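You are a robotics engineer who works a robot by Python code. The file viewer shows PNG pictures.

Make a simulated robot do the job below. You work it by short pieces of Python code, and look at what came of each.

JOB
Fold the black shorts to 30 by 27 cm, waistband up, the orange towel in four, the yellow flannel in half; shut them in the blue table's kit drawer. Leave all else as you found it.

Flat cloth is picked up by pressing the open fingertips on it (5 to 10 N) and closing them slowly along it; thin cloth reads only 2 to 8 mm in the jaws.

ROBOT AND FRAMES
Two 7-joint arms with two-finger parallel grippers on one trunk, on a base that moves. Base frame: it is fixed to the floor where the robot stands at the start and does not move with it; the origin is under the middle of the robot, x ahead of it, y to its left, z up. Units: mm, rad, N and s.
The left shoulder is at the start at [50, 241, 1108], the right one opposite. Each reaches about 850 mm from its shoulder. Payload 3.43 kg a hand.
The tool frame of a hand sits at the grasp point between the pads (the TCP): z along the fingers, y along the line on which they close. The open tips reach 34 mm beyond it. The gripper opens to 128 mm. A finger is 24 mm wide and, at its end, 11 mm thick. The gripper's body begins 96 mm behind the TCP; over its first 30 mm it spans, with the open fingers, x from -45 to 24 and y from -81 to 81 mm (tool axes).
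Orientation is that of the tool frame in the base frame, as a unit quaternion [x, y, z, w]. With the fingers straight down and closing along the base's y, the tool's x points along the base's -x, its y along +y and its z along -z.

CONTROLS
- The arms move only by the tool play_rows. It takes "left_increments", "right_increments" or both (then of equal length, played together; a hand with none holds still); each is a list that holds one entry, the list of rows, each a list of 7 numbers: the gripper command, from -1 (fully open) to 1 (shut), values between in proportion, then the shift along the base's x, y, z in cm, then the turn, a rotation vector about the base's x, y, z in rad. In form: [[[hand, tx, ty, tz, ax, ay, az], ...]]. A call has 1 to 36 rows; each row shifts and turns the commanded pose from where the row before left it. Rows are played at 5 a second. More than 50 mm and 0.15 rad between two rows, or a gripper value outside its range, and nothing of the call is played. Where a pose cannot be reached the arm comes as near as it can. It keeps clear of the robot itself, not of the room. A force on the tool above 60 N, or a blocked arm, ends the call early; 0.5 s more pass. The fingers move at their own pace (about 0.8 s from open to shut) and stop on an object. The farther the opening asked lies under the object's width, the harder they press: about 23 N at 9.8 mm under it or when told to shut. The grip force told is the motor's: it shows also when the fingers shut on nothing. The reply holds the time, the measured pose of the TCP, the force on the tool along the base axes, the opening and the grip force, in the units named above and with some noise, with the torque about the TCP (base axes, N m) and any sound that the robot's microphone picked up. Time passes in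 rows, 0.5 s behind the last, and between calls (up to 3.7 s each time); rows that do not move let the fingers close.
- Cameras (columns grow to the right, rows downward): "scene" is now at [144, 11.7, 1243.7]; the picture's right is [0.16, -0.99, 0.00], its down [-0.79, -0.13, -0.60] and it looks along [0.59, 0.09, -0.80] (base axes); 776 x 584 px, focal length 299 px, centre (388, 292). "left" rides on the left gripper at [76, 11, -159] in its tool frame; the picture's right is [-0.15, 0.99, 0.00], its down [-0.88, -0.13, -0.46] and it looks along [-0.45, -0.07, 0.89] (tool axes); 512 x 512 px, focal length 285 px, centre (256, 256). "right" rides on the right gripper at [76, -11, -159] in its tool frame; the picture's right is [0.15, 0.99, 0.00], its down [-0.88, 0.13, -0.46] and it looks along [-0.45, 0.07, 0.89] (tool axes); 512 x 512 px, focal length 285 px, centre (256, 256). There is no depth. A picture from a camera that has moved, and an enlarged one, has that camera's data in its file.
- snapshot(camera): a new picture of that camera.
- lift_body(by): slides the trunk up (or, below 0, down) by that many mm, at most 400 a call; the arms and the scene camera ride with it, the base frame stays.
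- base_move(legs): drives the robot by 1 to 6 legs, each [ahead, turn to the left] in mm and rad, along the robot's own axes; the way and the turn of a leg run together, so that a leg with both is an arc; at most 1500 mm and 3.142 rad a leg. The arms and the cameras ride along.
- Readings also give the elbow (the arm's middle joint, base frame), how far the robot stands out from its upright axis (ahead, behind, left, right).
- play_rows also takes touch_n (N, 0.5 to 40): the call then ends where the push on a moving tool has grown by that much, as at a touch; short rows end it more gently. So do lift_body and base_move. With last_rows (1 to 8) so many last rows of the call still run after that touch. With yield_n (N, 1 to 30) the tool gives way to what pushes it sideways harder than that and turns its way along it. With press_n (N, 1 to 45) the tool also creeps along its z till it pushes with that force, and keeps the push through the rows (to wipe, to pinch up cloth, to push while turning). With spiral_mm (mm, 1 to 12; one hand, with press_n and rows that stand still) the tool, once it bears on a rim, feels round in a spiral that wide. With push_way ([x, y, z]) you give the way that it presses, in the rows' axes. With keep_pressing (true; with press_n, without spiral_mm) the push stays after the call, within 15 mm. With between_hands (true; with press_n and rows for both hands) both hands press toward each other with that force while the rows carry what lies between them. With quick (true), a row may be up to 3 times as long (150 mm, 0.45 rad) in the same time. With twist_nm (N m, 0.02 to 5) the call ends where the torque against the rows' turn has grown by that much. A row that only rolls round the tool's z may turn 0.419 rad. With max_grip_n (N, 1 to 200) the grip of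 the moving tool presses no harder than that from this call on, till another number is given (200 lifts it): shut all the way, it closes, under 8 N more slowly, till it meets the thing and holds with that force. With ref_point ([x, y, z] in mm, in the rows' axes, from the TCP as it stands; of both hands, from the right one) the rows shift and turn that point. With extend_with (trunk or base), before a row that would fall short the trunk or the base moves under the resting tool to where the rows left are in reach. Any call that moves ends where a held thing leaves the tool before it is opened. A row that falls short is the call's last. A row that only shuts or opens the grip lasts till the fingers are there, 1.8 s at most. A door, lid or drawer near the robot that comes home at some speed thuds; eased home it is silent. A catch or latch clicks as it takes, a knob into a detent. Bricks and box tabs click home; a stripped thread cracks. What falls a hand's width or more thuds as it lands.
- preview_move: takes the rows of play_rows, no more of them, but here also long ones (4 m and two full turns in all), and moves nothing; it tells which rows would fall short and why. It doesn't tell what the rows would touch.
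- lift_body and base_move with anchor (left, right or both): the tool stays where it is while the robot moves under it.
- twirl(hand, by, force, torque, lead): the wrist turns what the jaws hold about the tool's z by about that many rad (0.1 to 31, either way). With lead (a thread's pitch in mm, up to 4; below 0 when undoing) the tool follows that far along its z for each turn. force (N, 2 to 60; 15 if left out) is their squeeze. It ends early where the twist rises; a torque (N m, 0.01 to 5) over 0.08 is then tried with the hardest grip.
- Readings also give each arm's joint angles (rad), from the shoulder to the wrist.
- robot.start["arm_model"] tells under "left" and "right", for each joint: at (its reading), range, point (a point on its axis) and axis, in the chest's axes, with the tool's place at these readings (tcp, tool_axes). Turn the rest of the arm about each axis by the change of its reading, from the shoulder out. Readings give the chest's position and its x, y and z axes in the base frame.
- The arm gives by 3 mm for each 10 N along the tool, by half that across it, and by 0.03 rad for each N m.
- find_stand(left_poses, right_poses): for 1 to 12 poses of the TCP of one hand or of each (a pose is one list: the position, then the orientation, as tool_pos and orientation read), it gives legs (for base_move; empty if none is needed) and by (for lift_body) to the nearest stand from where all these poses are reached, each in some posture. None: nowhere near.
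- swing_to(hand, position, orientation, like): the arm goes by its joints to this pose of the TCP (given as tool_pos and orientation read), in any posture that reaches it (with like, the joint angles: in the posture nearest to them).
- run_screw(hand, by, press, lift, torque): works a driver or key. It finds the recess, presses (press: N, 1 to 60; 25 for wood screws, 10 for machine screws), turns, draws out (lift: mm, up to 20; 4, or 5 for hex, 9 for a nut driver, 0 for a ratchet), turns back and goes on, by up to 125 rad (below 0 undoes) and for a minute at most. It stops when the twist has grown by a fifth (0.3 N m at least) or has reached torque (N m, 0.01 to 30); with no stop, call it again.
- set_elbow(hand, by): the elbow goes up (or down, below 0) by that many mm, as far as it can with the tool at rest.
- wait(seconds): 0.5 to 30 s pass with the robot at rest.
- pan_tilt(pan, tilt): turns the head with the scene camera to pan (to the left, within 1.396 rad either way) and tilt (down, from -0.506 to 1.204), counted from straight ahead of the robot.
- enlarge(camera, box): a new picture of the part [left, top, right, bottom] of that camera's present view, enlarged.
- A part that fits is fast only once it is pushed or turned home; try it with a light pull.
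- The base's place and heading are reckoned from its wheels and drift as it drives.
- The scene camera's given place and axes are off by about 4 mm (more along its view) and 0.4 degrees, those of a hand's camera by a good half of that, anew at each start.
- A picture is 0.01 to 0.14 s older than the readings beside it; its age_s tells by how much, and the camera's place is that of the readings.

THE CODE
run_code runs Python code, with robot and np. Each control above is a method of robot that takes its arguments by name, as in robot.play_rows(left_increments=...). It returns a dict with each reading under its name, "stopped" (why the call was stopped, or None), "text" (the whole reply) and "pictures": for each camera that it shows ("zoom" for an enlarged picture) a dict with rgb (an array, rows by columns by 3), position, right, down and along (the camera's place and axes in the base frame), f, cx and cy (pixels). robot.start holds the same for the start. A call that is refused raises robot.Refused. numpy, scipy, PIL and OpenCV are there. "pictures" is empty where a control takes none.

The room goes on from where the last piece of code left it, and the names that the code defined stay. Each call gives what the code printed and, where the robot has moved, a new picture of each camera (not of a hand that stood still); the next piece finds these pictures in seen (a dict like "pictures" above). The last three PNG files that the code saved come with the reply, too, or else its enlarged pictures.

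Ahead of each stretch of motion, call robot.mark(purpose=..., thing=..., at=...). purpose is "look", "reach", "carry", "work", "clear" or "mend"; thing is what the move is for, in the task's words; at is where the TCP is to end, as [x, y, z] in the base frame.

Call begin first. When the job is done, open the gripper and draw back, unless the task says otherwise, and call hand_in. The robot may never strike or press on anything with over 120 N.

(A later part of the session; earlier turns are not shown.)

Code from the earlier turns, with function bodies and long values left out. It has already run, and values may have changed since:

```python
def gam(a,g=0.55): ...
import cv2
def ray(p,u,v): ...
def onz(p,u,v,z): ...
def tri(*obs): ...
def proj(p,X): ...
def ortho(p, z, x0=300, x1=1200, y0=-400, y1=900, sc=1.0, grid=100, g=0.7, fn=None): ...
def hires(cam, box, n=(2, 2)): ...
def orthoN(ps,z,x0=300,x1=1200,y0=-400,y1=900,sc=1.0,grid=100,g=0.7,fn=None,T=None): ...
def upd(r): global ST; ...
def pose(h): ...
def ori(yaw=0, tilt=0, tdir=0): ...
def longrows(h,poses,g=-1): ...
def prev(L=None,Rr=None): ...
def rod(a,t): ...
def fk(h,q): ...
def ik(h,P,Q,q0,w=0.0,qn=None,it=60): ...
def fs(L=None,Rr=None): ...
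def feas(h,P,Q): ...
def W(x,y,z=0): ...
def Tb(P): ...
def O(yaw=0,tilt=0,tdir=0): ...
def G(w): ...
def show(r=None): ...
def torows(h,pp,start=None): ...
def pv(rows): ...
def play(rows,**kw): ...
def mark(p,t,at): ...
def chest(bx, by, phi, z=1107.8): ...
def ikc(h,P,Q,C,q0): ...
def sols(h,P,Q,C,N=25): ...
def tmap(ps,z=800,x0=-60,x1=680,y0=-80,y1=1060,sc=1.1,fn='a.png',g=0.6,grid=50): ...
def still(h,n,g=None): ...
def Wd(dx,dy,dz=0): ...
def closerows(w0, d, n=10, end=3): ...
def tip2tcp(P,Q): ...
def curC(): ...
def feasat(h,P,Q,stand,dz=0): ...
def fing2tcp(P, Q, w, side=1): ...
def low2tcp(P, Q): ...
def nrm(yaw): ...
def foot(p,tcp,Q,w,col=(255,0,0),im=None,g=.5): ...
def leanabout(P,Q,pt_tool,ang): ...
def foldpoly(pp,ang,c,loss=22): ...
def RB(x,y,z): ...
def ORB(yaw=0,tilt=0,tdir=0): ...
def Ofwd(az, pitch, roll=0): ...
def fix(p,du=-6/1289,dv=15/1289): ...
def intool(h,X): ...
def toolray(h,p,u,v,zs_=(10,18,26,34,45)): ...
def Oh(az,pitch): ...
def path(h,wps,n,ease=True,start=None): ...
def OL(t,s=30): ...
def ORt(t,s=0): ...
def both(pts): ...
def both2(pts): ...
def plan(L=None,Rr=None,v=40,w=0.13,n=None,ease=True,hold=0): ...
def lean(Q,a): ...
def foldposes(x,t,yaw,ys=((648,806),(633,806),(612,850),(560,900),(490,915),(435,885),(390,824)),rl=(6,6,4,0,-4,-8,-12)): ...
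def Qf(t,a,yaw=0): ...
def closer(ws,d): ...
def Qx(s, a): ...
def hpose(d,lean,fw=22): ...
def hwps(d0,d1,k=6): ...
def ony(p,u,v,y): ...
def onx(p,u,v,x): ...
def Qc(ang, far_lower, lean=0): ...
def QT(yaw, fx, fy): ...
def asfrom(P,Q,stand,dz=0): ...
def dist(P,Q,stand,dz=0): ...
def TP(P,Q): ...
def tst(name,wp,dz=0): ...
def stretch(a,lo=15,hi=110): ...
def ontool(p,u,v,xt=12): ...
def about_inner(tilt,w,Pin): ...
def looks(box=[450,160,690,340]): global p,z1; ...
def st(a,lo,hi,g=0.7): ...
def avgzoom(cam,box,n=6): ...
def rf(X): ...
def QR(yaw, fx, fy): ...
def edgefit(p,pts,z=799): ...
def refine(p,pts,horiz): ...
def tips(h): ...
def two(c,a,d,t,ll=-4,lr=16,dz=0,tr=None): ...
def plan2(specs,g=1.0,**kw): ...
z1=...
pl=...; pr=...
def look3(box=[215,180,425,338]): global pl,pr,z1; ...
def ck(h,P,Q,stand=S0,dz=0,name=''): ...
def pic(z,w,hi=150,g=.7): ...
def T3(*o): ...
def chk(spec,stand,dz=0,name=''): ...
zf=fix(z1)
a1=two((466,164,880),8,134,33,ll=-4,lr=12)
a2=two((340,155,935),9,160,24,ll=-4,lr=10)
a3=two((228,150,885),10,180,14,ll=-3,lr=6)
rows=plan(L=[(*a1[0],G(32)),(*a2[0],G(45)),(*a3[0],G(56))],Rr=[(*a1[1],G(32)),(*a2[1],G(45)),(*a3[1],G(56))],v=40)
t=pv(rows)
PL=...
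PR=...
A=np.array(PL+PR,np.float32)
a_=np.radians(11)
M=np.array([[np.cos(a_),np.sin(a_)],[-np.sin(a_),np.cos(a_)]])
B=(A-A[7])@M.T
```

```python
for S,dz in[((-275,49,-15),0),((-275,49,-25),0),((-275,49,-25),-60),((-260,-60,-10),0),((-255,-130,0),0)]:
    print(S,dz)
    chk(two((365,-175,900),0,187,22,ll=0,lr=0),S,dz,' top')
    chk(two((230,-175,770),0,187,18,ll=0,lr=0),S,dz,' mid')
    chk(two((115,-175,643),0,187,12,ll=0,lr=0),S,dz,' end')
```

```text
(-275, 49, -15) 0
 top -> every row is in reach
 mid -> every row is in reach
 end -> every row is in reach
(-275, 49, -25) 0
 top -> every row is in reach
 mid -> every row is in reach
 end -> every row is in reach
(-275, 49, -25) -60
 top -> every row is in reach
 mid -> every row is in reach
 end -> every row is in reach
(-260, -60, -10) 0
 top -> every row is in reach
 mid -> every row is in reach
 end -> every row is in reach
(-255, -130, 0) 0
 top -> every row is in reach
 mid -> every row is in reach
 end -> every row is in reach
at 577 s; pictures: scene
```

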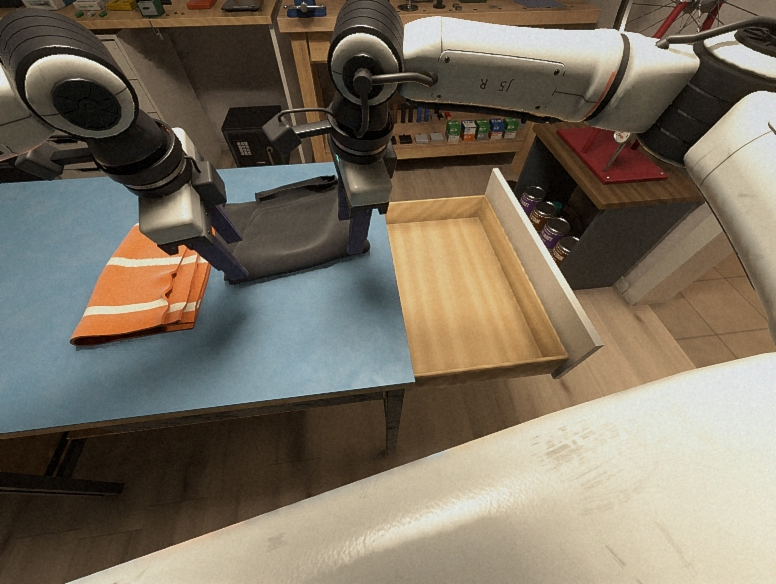

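```python
mark('reach','black shorts',W(255,160,845))
a=two((260,161,826),11,187,16,ll=-2,lr=3)
rows=plan(L=[(*a[0],G(56))],Rr=[(*a[1],G(56))],v=22)
t=pv(rows)
if 'every row' in t:
    r=play(rows)
    rr=[[G(56),0,0,-0.6,0,0,0]]+still('left',6,G(56))+closer([49,42,35,28,21,14,7],(18,3.5))
    r=play({'left':rr,'right':rr},press_n=8);show(r);print(tips('left'),tips('right'))
    mark('carry','black shorts',W(290,165,880))
    rows=plan2([((284,166,850),11,189,14,dict(ll=-2,lr=4))],v=16);r=play(rows);show(r)
look3([170,160,420,350])
```

```text
preview 4 rows: every row is in reach
left T [254.1 255.3 843.6] z [ 0.29  0.01 -0.96] y [0.94 0.19 0.28] w 11.3 F [-1.4, 1.5, 8.2] gf 22.9 q [ 1.51  0.52 -1.57  1.58  1.28 -1.37 -0.45]
right T [289.9  72.8 842.4] z [ 0.27  0.11 -0.96] y [0.94 0.17 0.28] w 10.8 F [-2.1, -0.4, 7.3] gf 20.4 q [ 1.54  0.39 -1.61  1.5  -1.83  1.33 -0.46]
base T [-275.   49.] 9.5 chest z 1096.0 t 582.5 stopped None
  > left joints allow a turn about the tool's z of: [2.443, -4.014]
  > right joints allow a turn about the tool's z of: [4.014, -2.443]
  > stops so far: 2, the hardest at 71 N
[[269.2, 256.7, 812.6], [258.5, 254.6, 809.4]] [[304.1, 77.3, 811.4], [294.0, 75.4, 808.3]]
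left T [258.4 258.2 879. ] z [ 0.24  0.01 -0.97] y [0.95 0.19 0.24] w 10.8 F [1.9, -0.4, 0.9] gf 22.3 q [ 1.57  0.49 -1.53  1.52  1.38 -1.47 -0.51]
right T [295.5  69.  877.7] z [ 0.22  0.12 -0.97] y [0.96 0.18 0.23] w 9.4 F [0.6, 2.1, -2.7] gf 17.7 q [ 1.59  0.39 -1.56  1.44 -1.72  1.4  -0.55]
base T [-275.   49.] 9.5 chest z 1095.9 t 583.8 stopped None
  > left joints allow a turn about the tool's z of: [2.443, -3.491]
  > right joints allow a turn about the tool's z of: [3.84, -2.443]
  > stops so far: 2, the hardest at 71 N
at 584 s; pictures: scene, right, left, a.png, b.png
```

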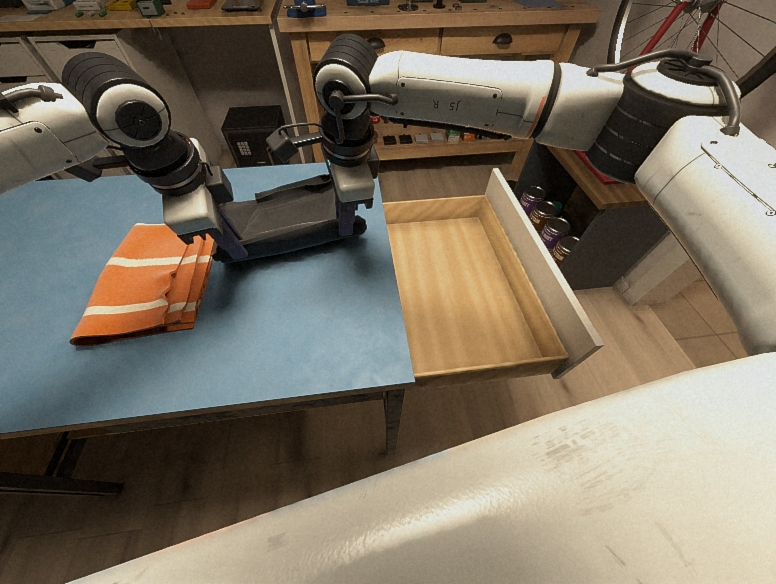

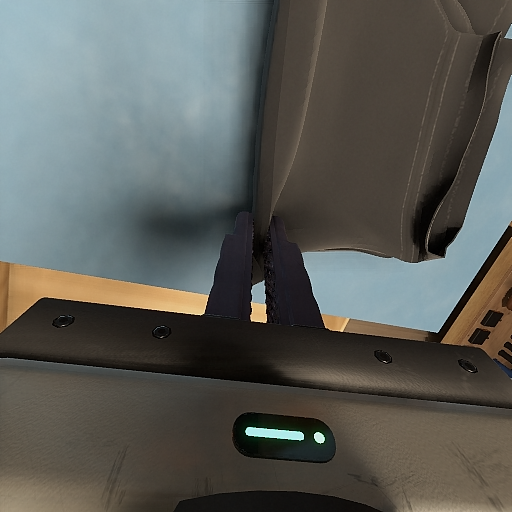

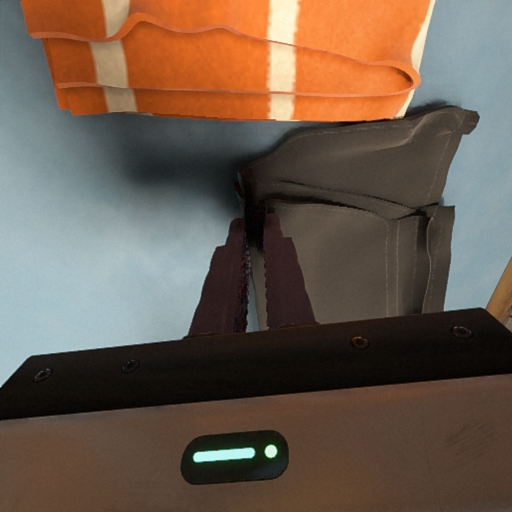

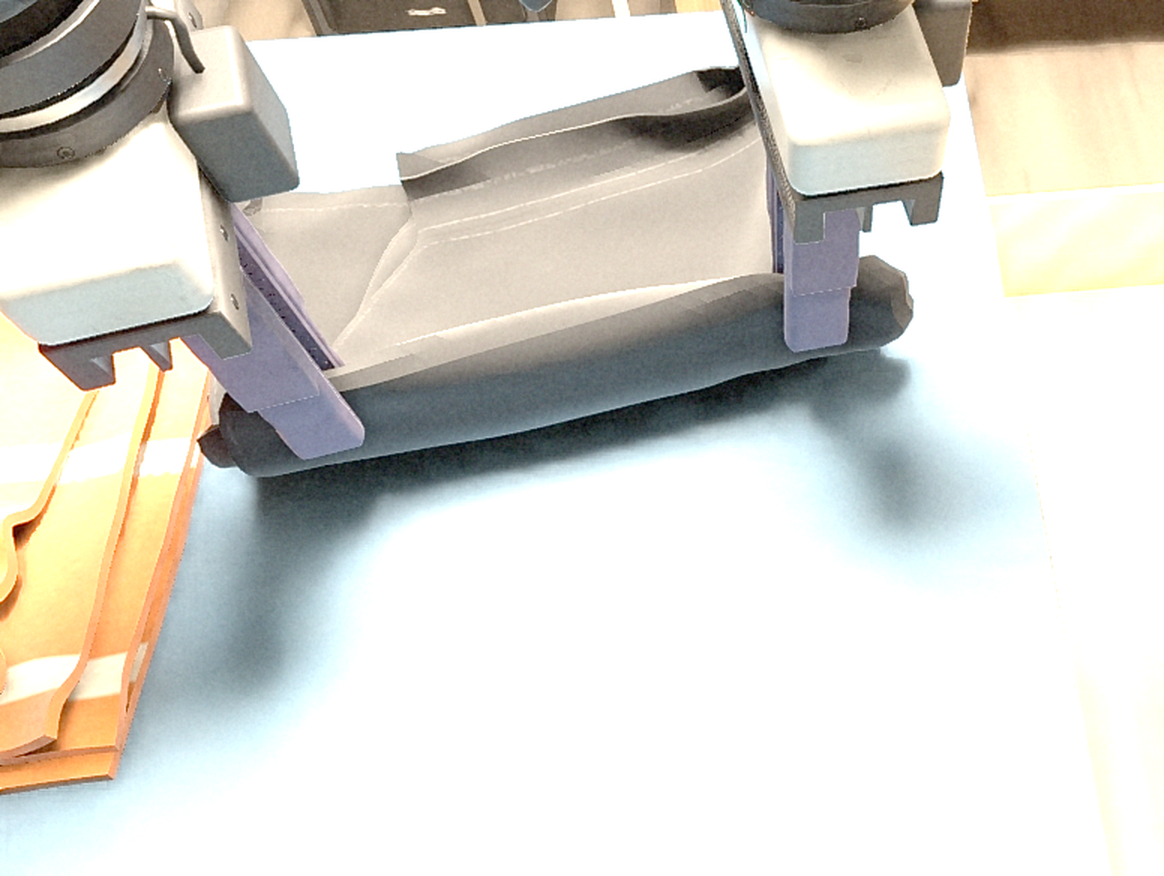

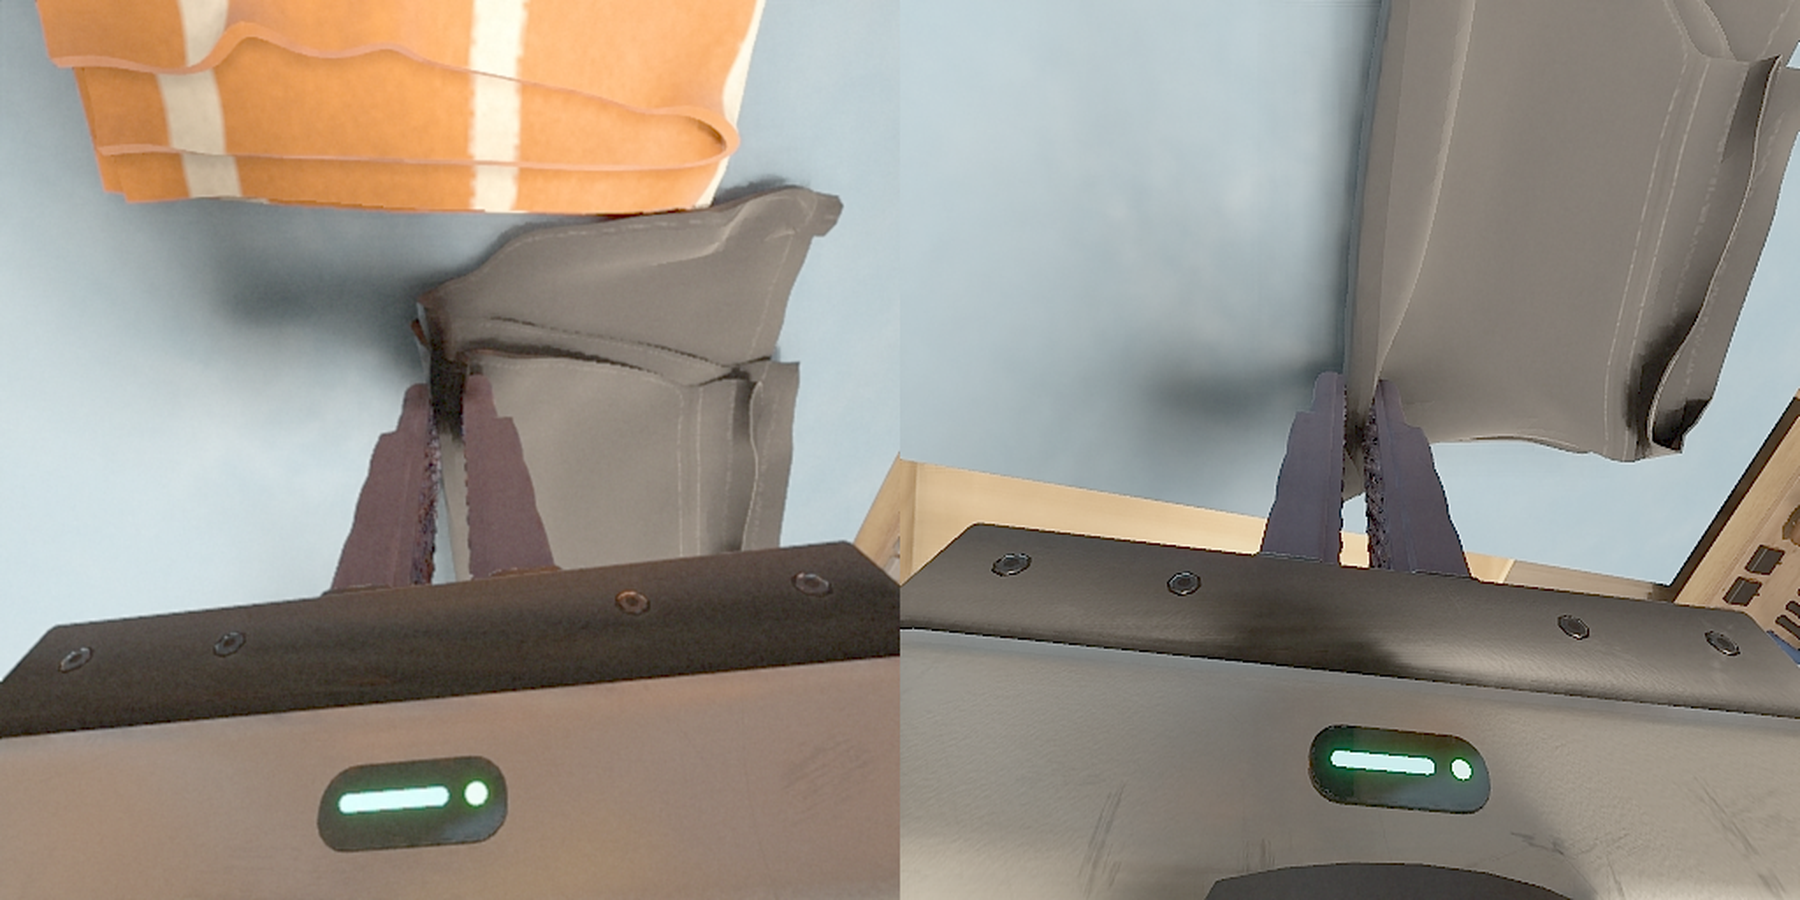

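```python
mark('carry','black shorts',W(340,-150,1090))
rows=plan2([((325,160,950),12,189,16,dict(ll=-2,lr=4)),((350,135,1062),15,189,20,dict(ll=-2,lr=4))],v=26)
t=pv(rows)
if 'every row' in t:
    r=play(rows)
    r=upd(robot.base_move(legs=[[0,-0.42]]));show(r)
look3([130,60,530,420])
```

```text
preview 12 rows: every row is in reach
left T [ 334.   -30.5 1093.7] z [ 0.33 -0.09 -0.94] y [ 0.93 -0.14  0.34] w 10.8 F [1.2, -3.6, 1.5] gf 22.2 q [ 1.91  0.19 -1.39  1.01  1.47 -1.72 -0.65]
right T [ 304.3 -221.5 1093. ] z [ 0.34  0.01 -0.94] y [ 0.93 -0.16  0.33] w 9.4 F [-1.9, 0.3, -3.0] gf 16.7 q [ 1.91  0.28 -1.41  0.97 -1.59  1.64 -0.97]
base T [-275.   51.] -14.5 chest z 1096.4 t 588.7 stopped None
  > stops so far: 2, the hardest at 71 N
at 590 s; pictures: scene, right, left, a.png, b.png
```

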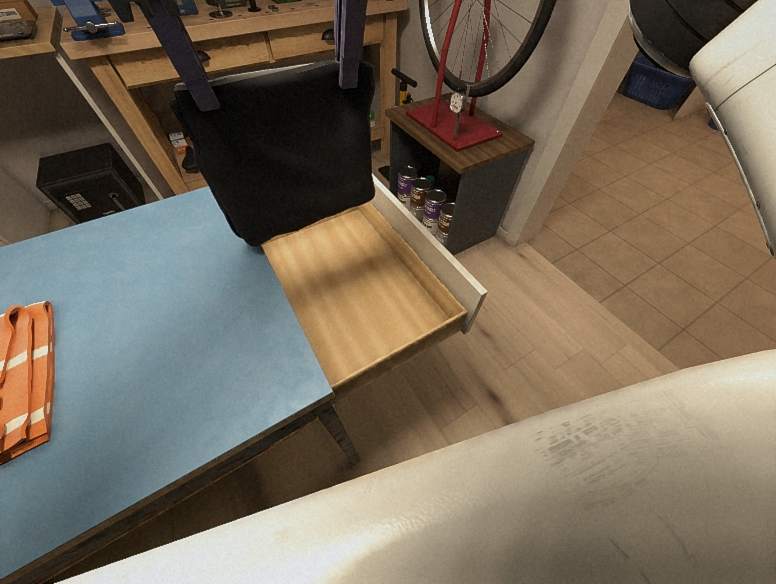

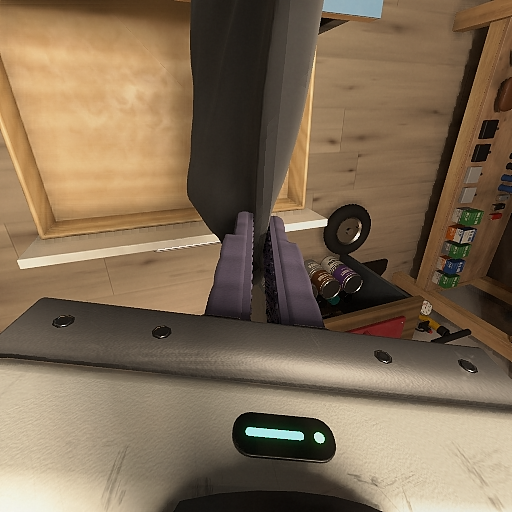

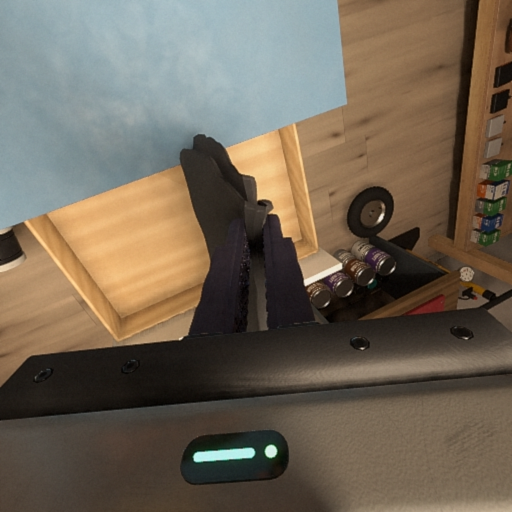

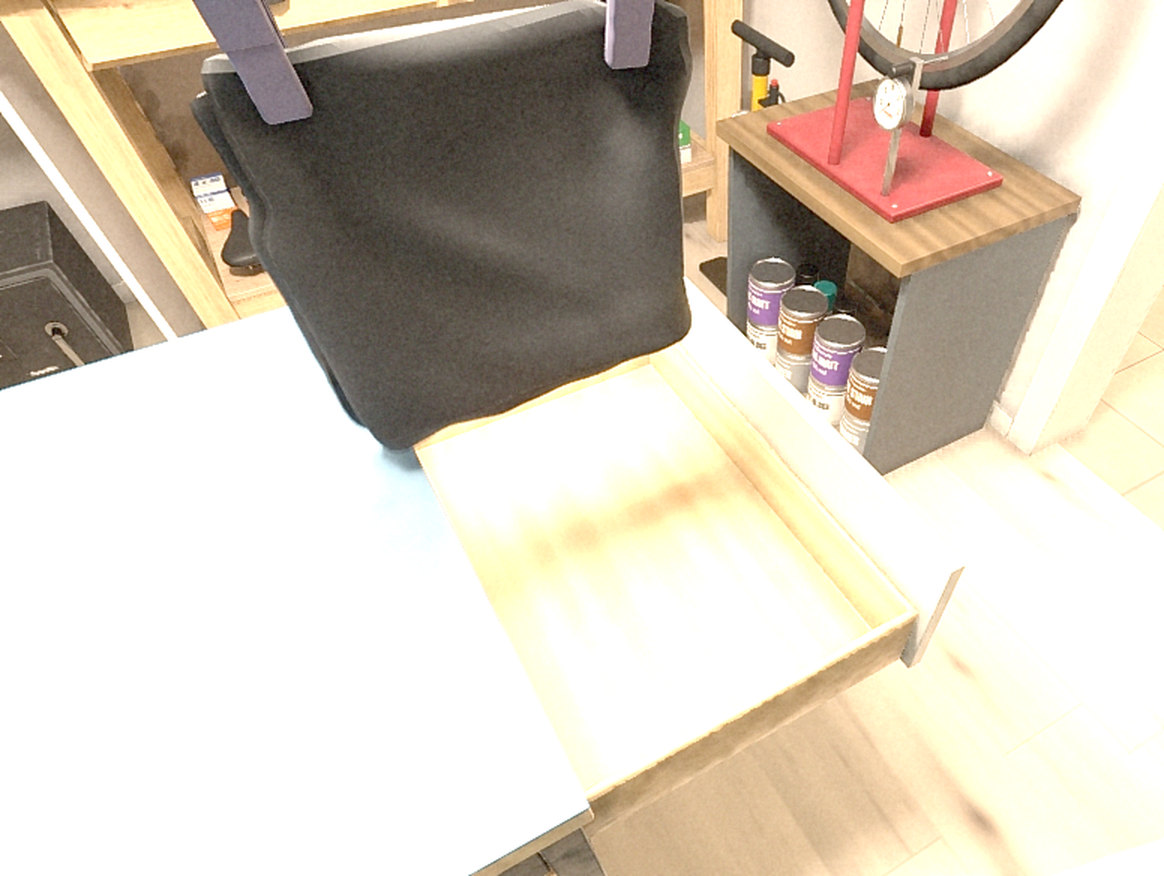

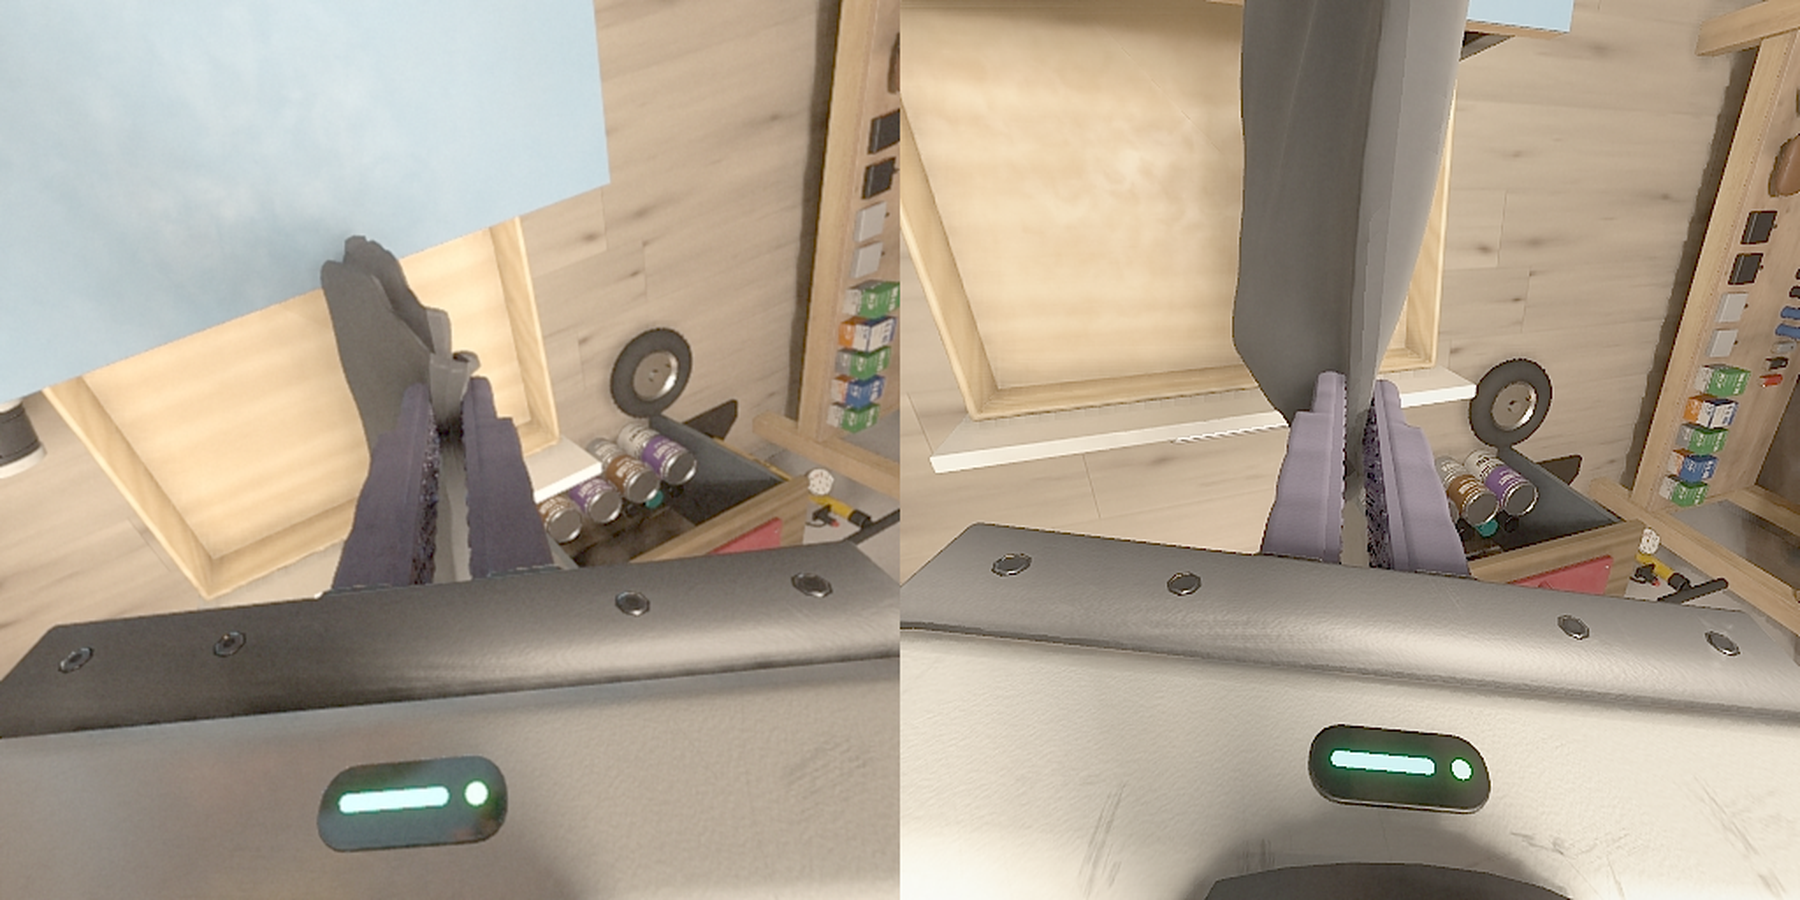

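```python
zf=fix(z1);k=z1['rgb'].shape[1]/1164,z1['rgb'].shape[0]/876
def S(u,v): return (zf,u*k[0],v*k[1])
print('table corner near',Tb(onz(*S(590,808),799)).round(),'far',Tb(onz(pl,347,104,799)).round(),Tb(onz(pr,381,18,799)).round(),'edge',Tb(onz(pl,0,227,799)).round())
print('floor near-front',T3((pr,56,221),(pl,124,317)),Tb(onz(pr,56,221,618)).round(),Tb(onz(pl,124,317,618)).round(),'far-front',Tb(onz(pr,287,198,618)).round(),Tb(onz(*S(652,363),618)).round())
print('rim near-front',T3((pr,42,237),(pl,119,340),S(915,615)))
print('panel top near',T3((pr,20,268),S(963,568)),'far',Tb(onz(pr,327,226,767)).round())
print('hem outer',T3((pl,183,152),S(400,448)),T3((pl,200,136),S(368,428)))
print('hem inner',T3((pr,190,195),S(688,335)))
print(tips('left'),tips('right'))
```

```text
table corner near [ 11. -14. 799.] far [612. -21. 799.] [611. -21. 799.] edge [ 76.  -9. 799.]
floor near-front (array([  60., -330.,  609.]), [np.float64(1.6), np.float64(1.6)]) [  61. -327.  618.] [  65. -325.  618.] far-front [ 555. -333.  618.] [ 559. -340.  618.]
rim near-front (array([  54., -333.,  687.]), [np.float64(0.1), np.float64(0.7), np.float64(0.6)])
panel top near (array([  39., -350.,  763.]), [np.float64(1.2), np.float64(1.2)]) far [ 577. -357.  767.]
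hem outer (array([334.,  -4., 823.]), [np.float64(5.7), np.float64(5.7)]) (array([363.,   9., 829.]), [np.float64(4.4), np.float64(4.4)])
hem inner (array([ 293., -244.,  863.]), [np.float64(3.7), np.float64(3.7)])
[[350.1, -34.2, 1063.5], [340.0, -32.7, 1059.9]] [[320.1, -222.0, 1062.6], [311.4, -220.5, 1059.4]]
at 590 s; pictures: none, as the robot has not moved
```

```python
mark('carry','black shorts',W(255,-179,800))
o0=dict(ll=0,lr=0)
rows1=plan2([((385,-179,1010),-1,189,24,o0),((402,-180,925),-1,189,26,o0)],v=26)
t=pv(rows1)
if 'every row' in t:
    r=play(rows1)
    rows=plan2([((392,-180,880),-1,189,26,o0),((366,-180,855),-1,189,25,o0),((318,-179,822),-1,189,23,o0),((258,-178,772),-1,189,20,o0)],v=20)
    t=pv(rows)
    if 'every row' in t: r=play(rows)
    show(r)
look3([200,130,520,400])
```

```text
preview 9 rows: every row is in reach
preview 15 rows: every row is in reach
left T [247.8 -83.4 803.9] z [ 0.35 -0.01 -0.94] y [ 0.94 -0.02  0.35] w 10.8 F [-0.5, -0.8, 3.1] gf 21.7 q [ 1.47  0.14 -1.67  1.41  1.13 -1.44 -0.  ]
right T [ 245.1 -272.8  804.4] z [ 0.35 -0.01 -0.94] y [ 0.94 -0.02  0.35] w 9.1 F [-0.4, 0.4, -3.1] gf 17.3 q [ 1.45  0.67 -1.61  1.55 -1.9   1.17 -0.86]
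base T [-275.   51.] -14.5 chest z 1096.6 t 595.9 stopped None
  > left joints allow a turn about the tool's z of: [2.967, -3.665]
  > right joints allow a turn about the tool's z of: [4.014, -2.094]
  > stops so far: 2, the hardest at 71 N
at 596 s; pictures: scene, right, left, a.png, b.png
```

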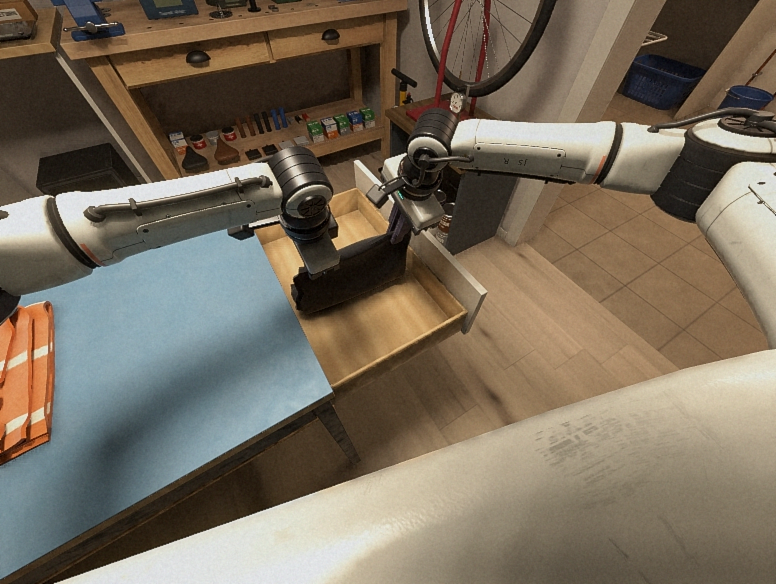

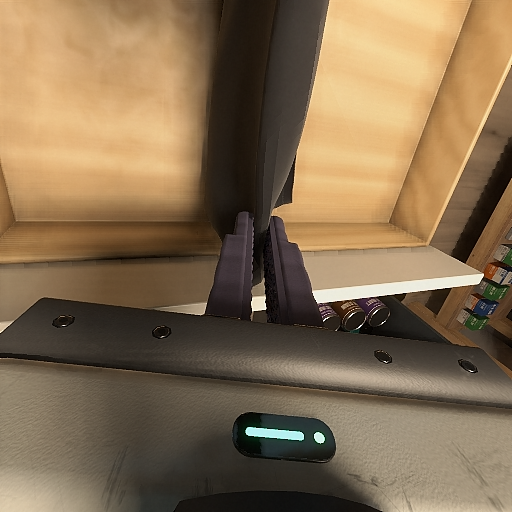

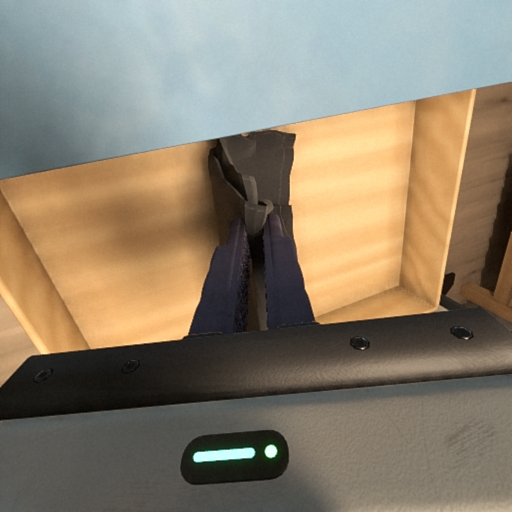

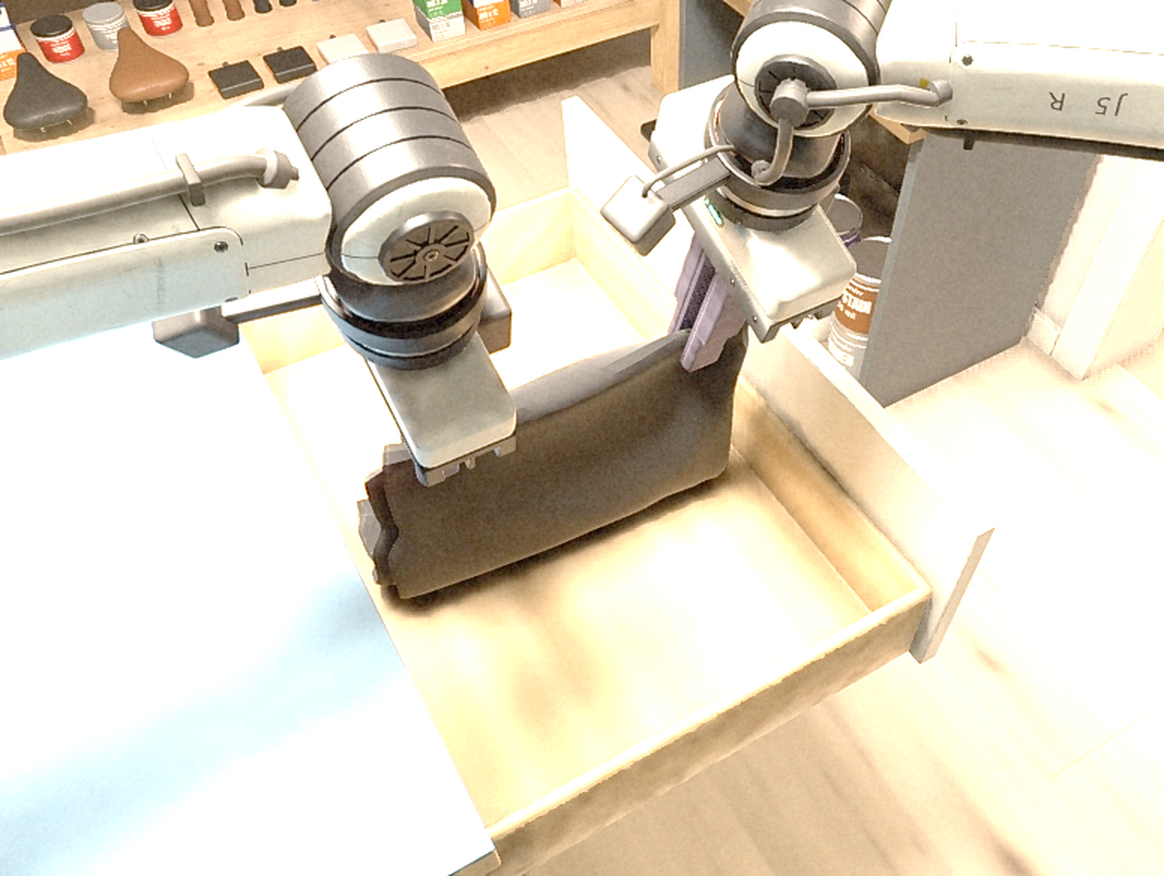

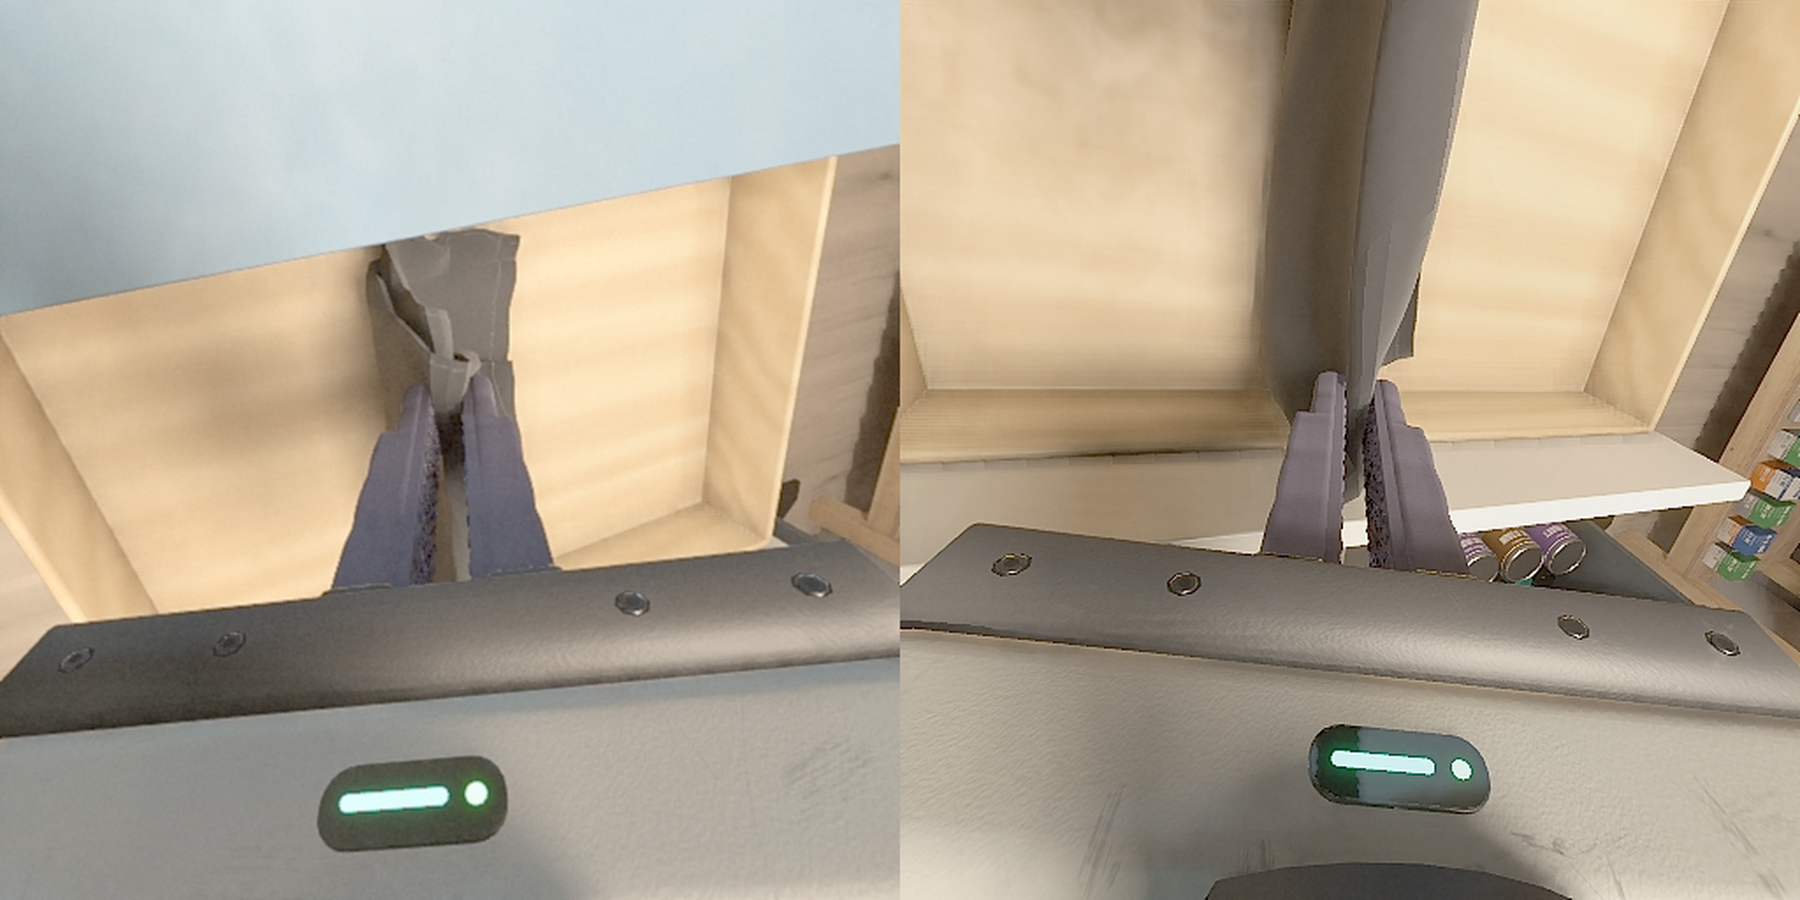

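```python
mark('carry','black shorts',W(112,-177,678))
rows=plan2([((185,-177,705),-1,189,16,o0),((140,-176,665),-1,189,12,o0),((117,-176,645),-1,189,10,o0)],v=20)
t=pv(rows)
if 'every row' in t:
    r=play(rows,touch_n=14);show(r)
look3([260,200,520,420])
```

```text
preview 12 rows: every row is in reach
left T [112.4 -81.8 678.6] z [ 0.18  0.   -0.98] y [ 0.98 -0.02  0.18] w 10.8 F [2.4, 0.9, 1.6] gf 21.8 q [ 1.24  0.09 -1.8   1.55  1.06 -1.37  0.25]
right T [ 109.2 -269.9  678.9] z [ 0.17 -0.01 -0.99] y [ 0.98 -0.02  0.17] w 9.1 F [-0.3, 1.0, -0.7] gf 16.8 q [ 1.25  0.82 -1.76  1.8  -2.05  1.11 -0.69]
base T [-275.   51.] -14.5 chest z 1096.2 t 604.3 stopped None
  > left joints allow a turn about the tool's z of: [3.316, -3.491]
  > right joints allow a turn about the tool's z of: [4.363, -2.443]
  > stops so far: 2, the hardest at 71 N
at 605 s; pictures: scene, right, left, a.png, b.png
```

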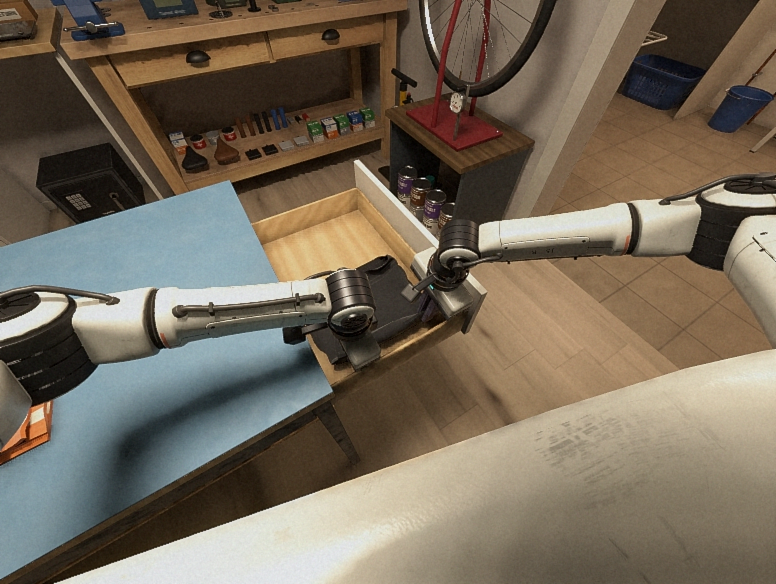

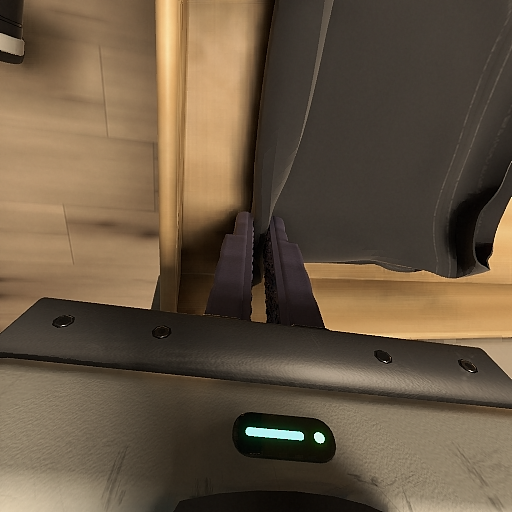

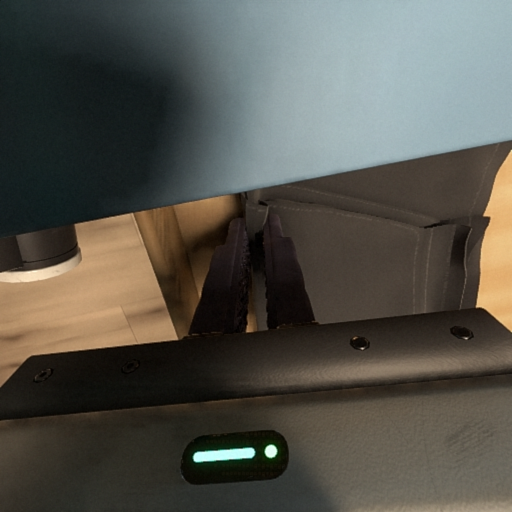

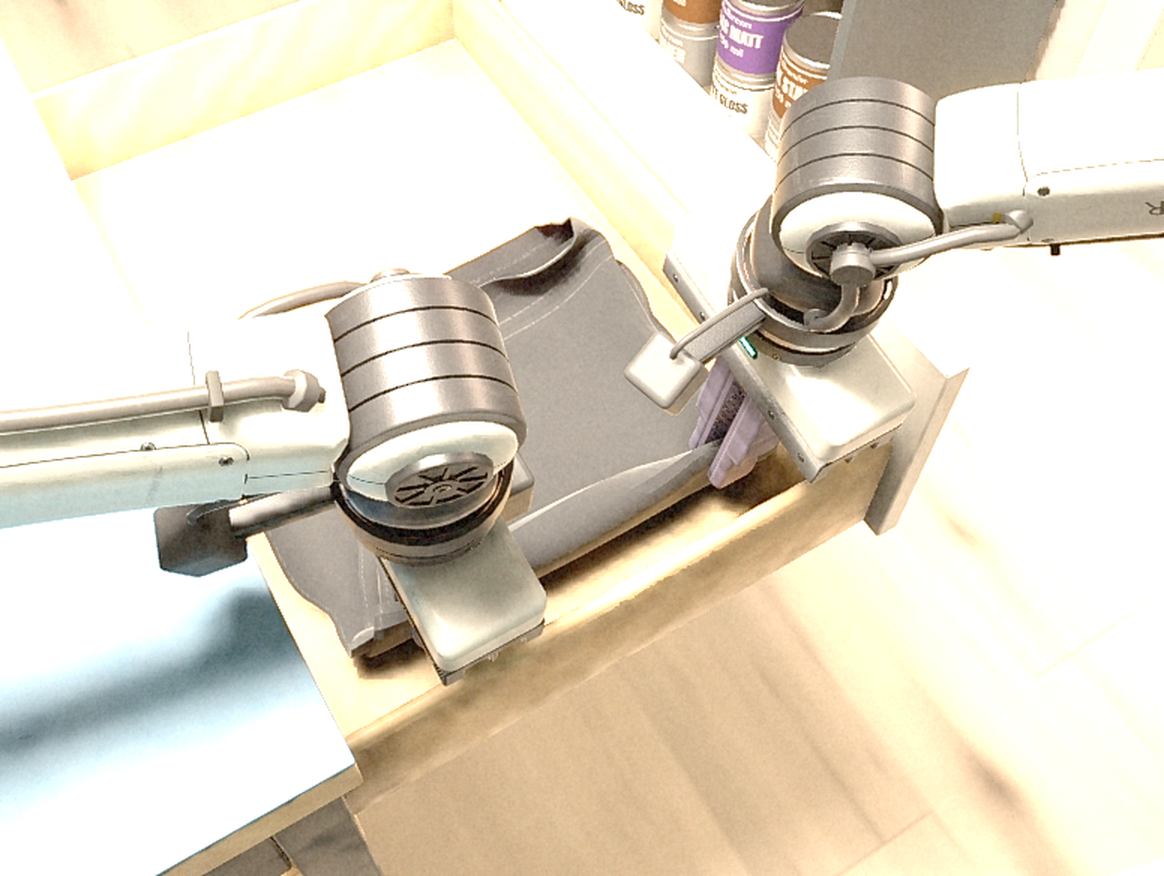

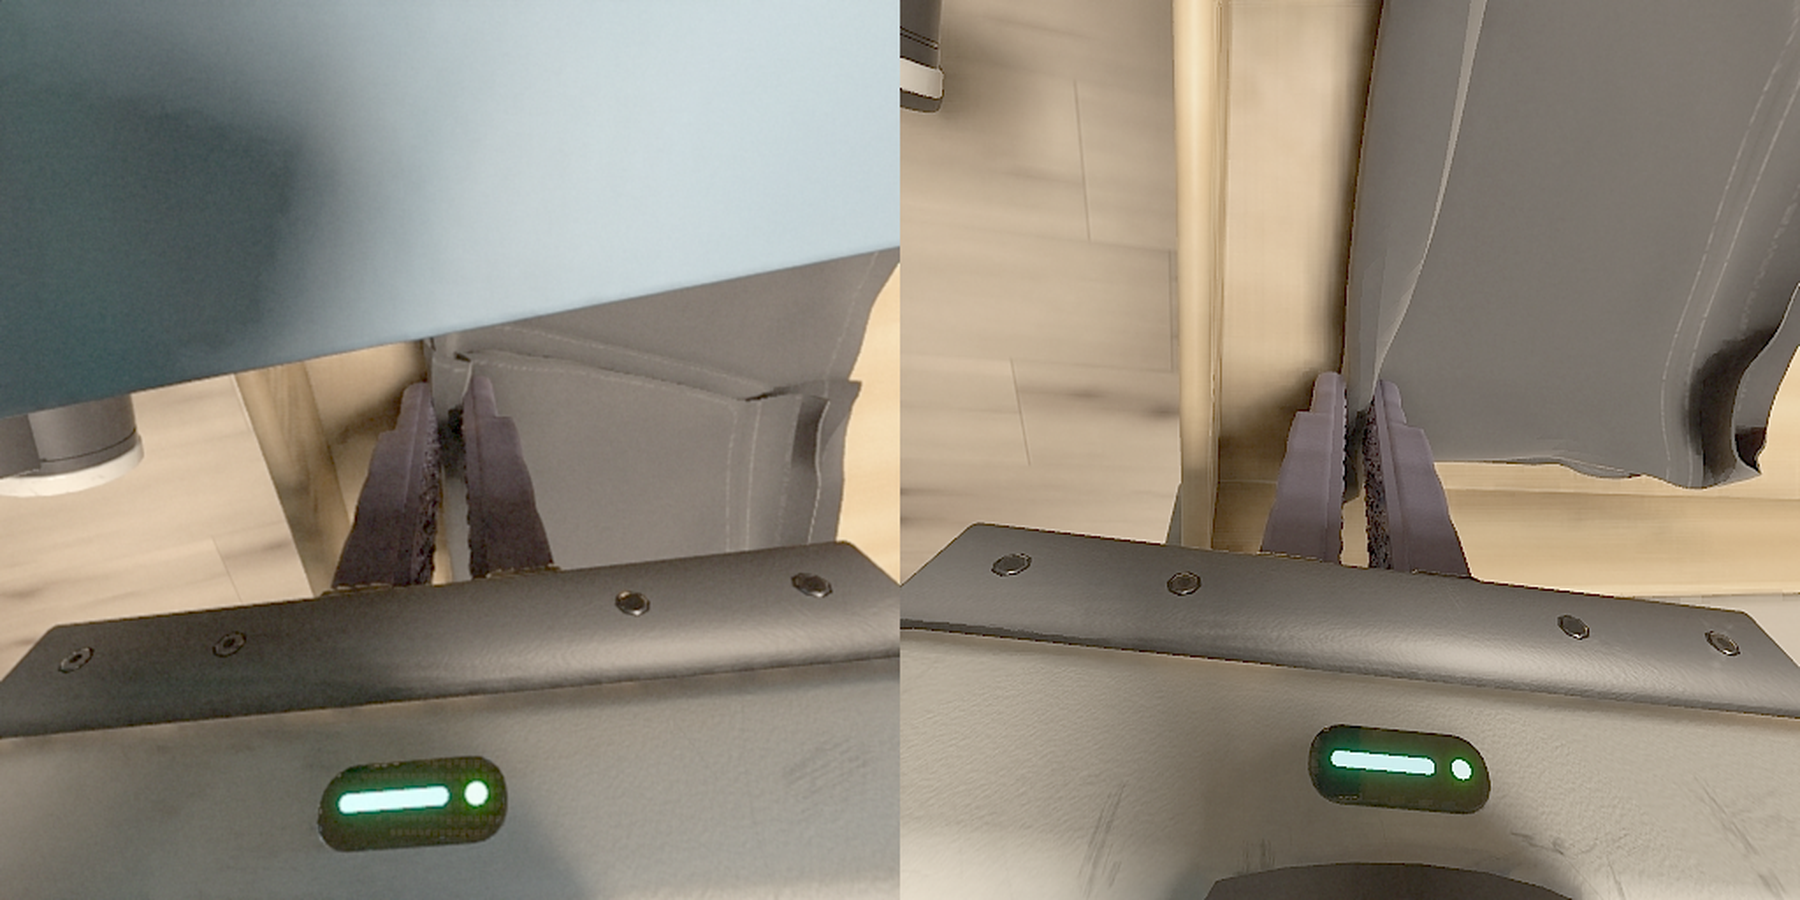

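```python
mark('clear','black shorts',W(150,-150,950))
rows=plan2([((116,-176,646),-1,189,10,o0)],g=G(36),n=4);r=play(rows)
a1=two((114,-176,700),-1,189,10,**o0);a2=two((135,-174,830),-1,195,12,**o0)
rows=plan(L=[(*a1[0],G(36)),(*a2[0],G(40)),(*TP((175,60,930),QT(-90,14,-4)),G(45))],Rr=[(*a1[1],G(36)),(*a2[1],G(40)),(*TP((160,-270,930),QT(-90,14,4)),G(45))],v=40)
t=pv(rows)
if 'every row' in t:
    r=play(rows);show(r)
look3([250,180,510,400])
```

```text
preview 12 rows: every row is in reach
left T [167.   62.  962.6] z [ 0.24 -0.07 -0.97] y [0.97 0.   0.24] w 43.7 F [2.7, 0.5, 2.8] gf 0.0 q [ 1.66  0.65 -1.35  2.05  1.52 -1.74  0.07]
right T [ 152.4 -272.2  962.8] z [ 0.24  0.06 -0.97] y [ 0.97 -0.01  0.24] w 45.1 F [-1.4, 0.4, -2.0] gf 0.0 q [ 1.7   0.86 -1.44  1.81 -1.54  1.55 -0.86]
base T [-275.   51.] -14.5 chest z 1096.4 t 609.1 stopped None
  > left joints allow a turn about the tool's z of: [2.967, -2.967]
  > right joints allow a turn about the tool's z of: [3.84, -2.094]
  > stops so far: 2, the hardest at 71 N
at 609 s; pictures: scene, right, left, a.png, b.png
```

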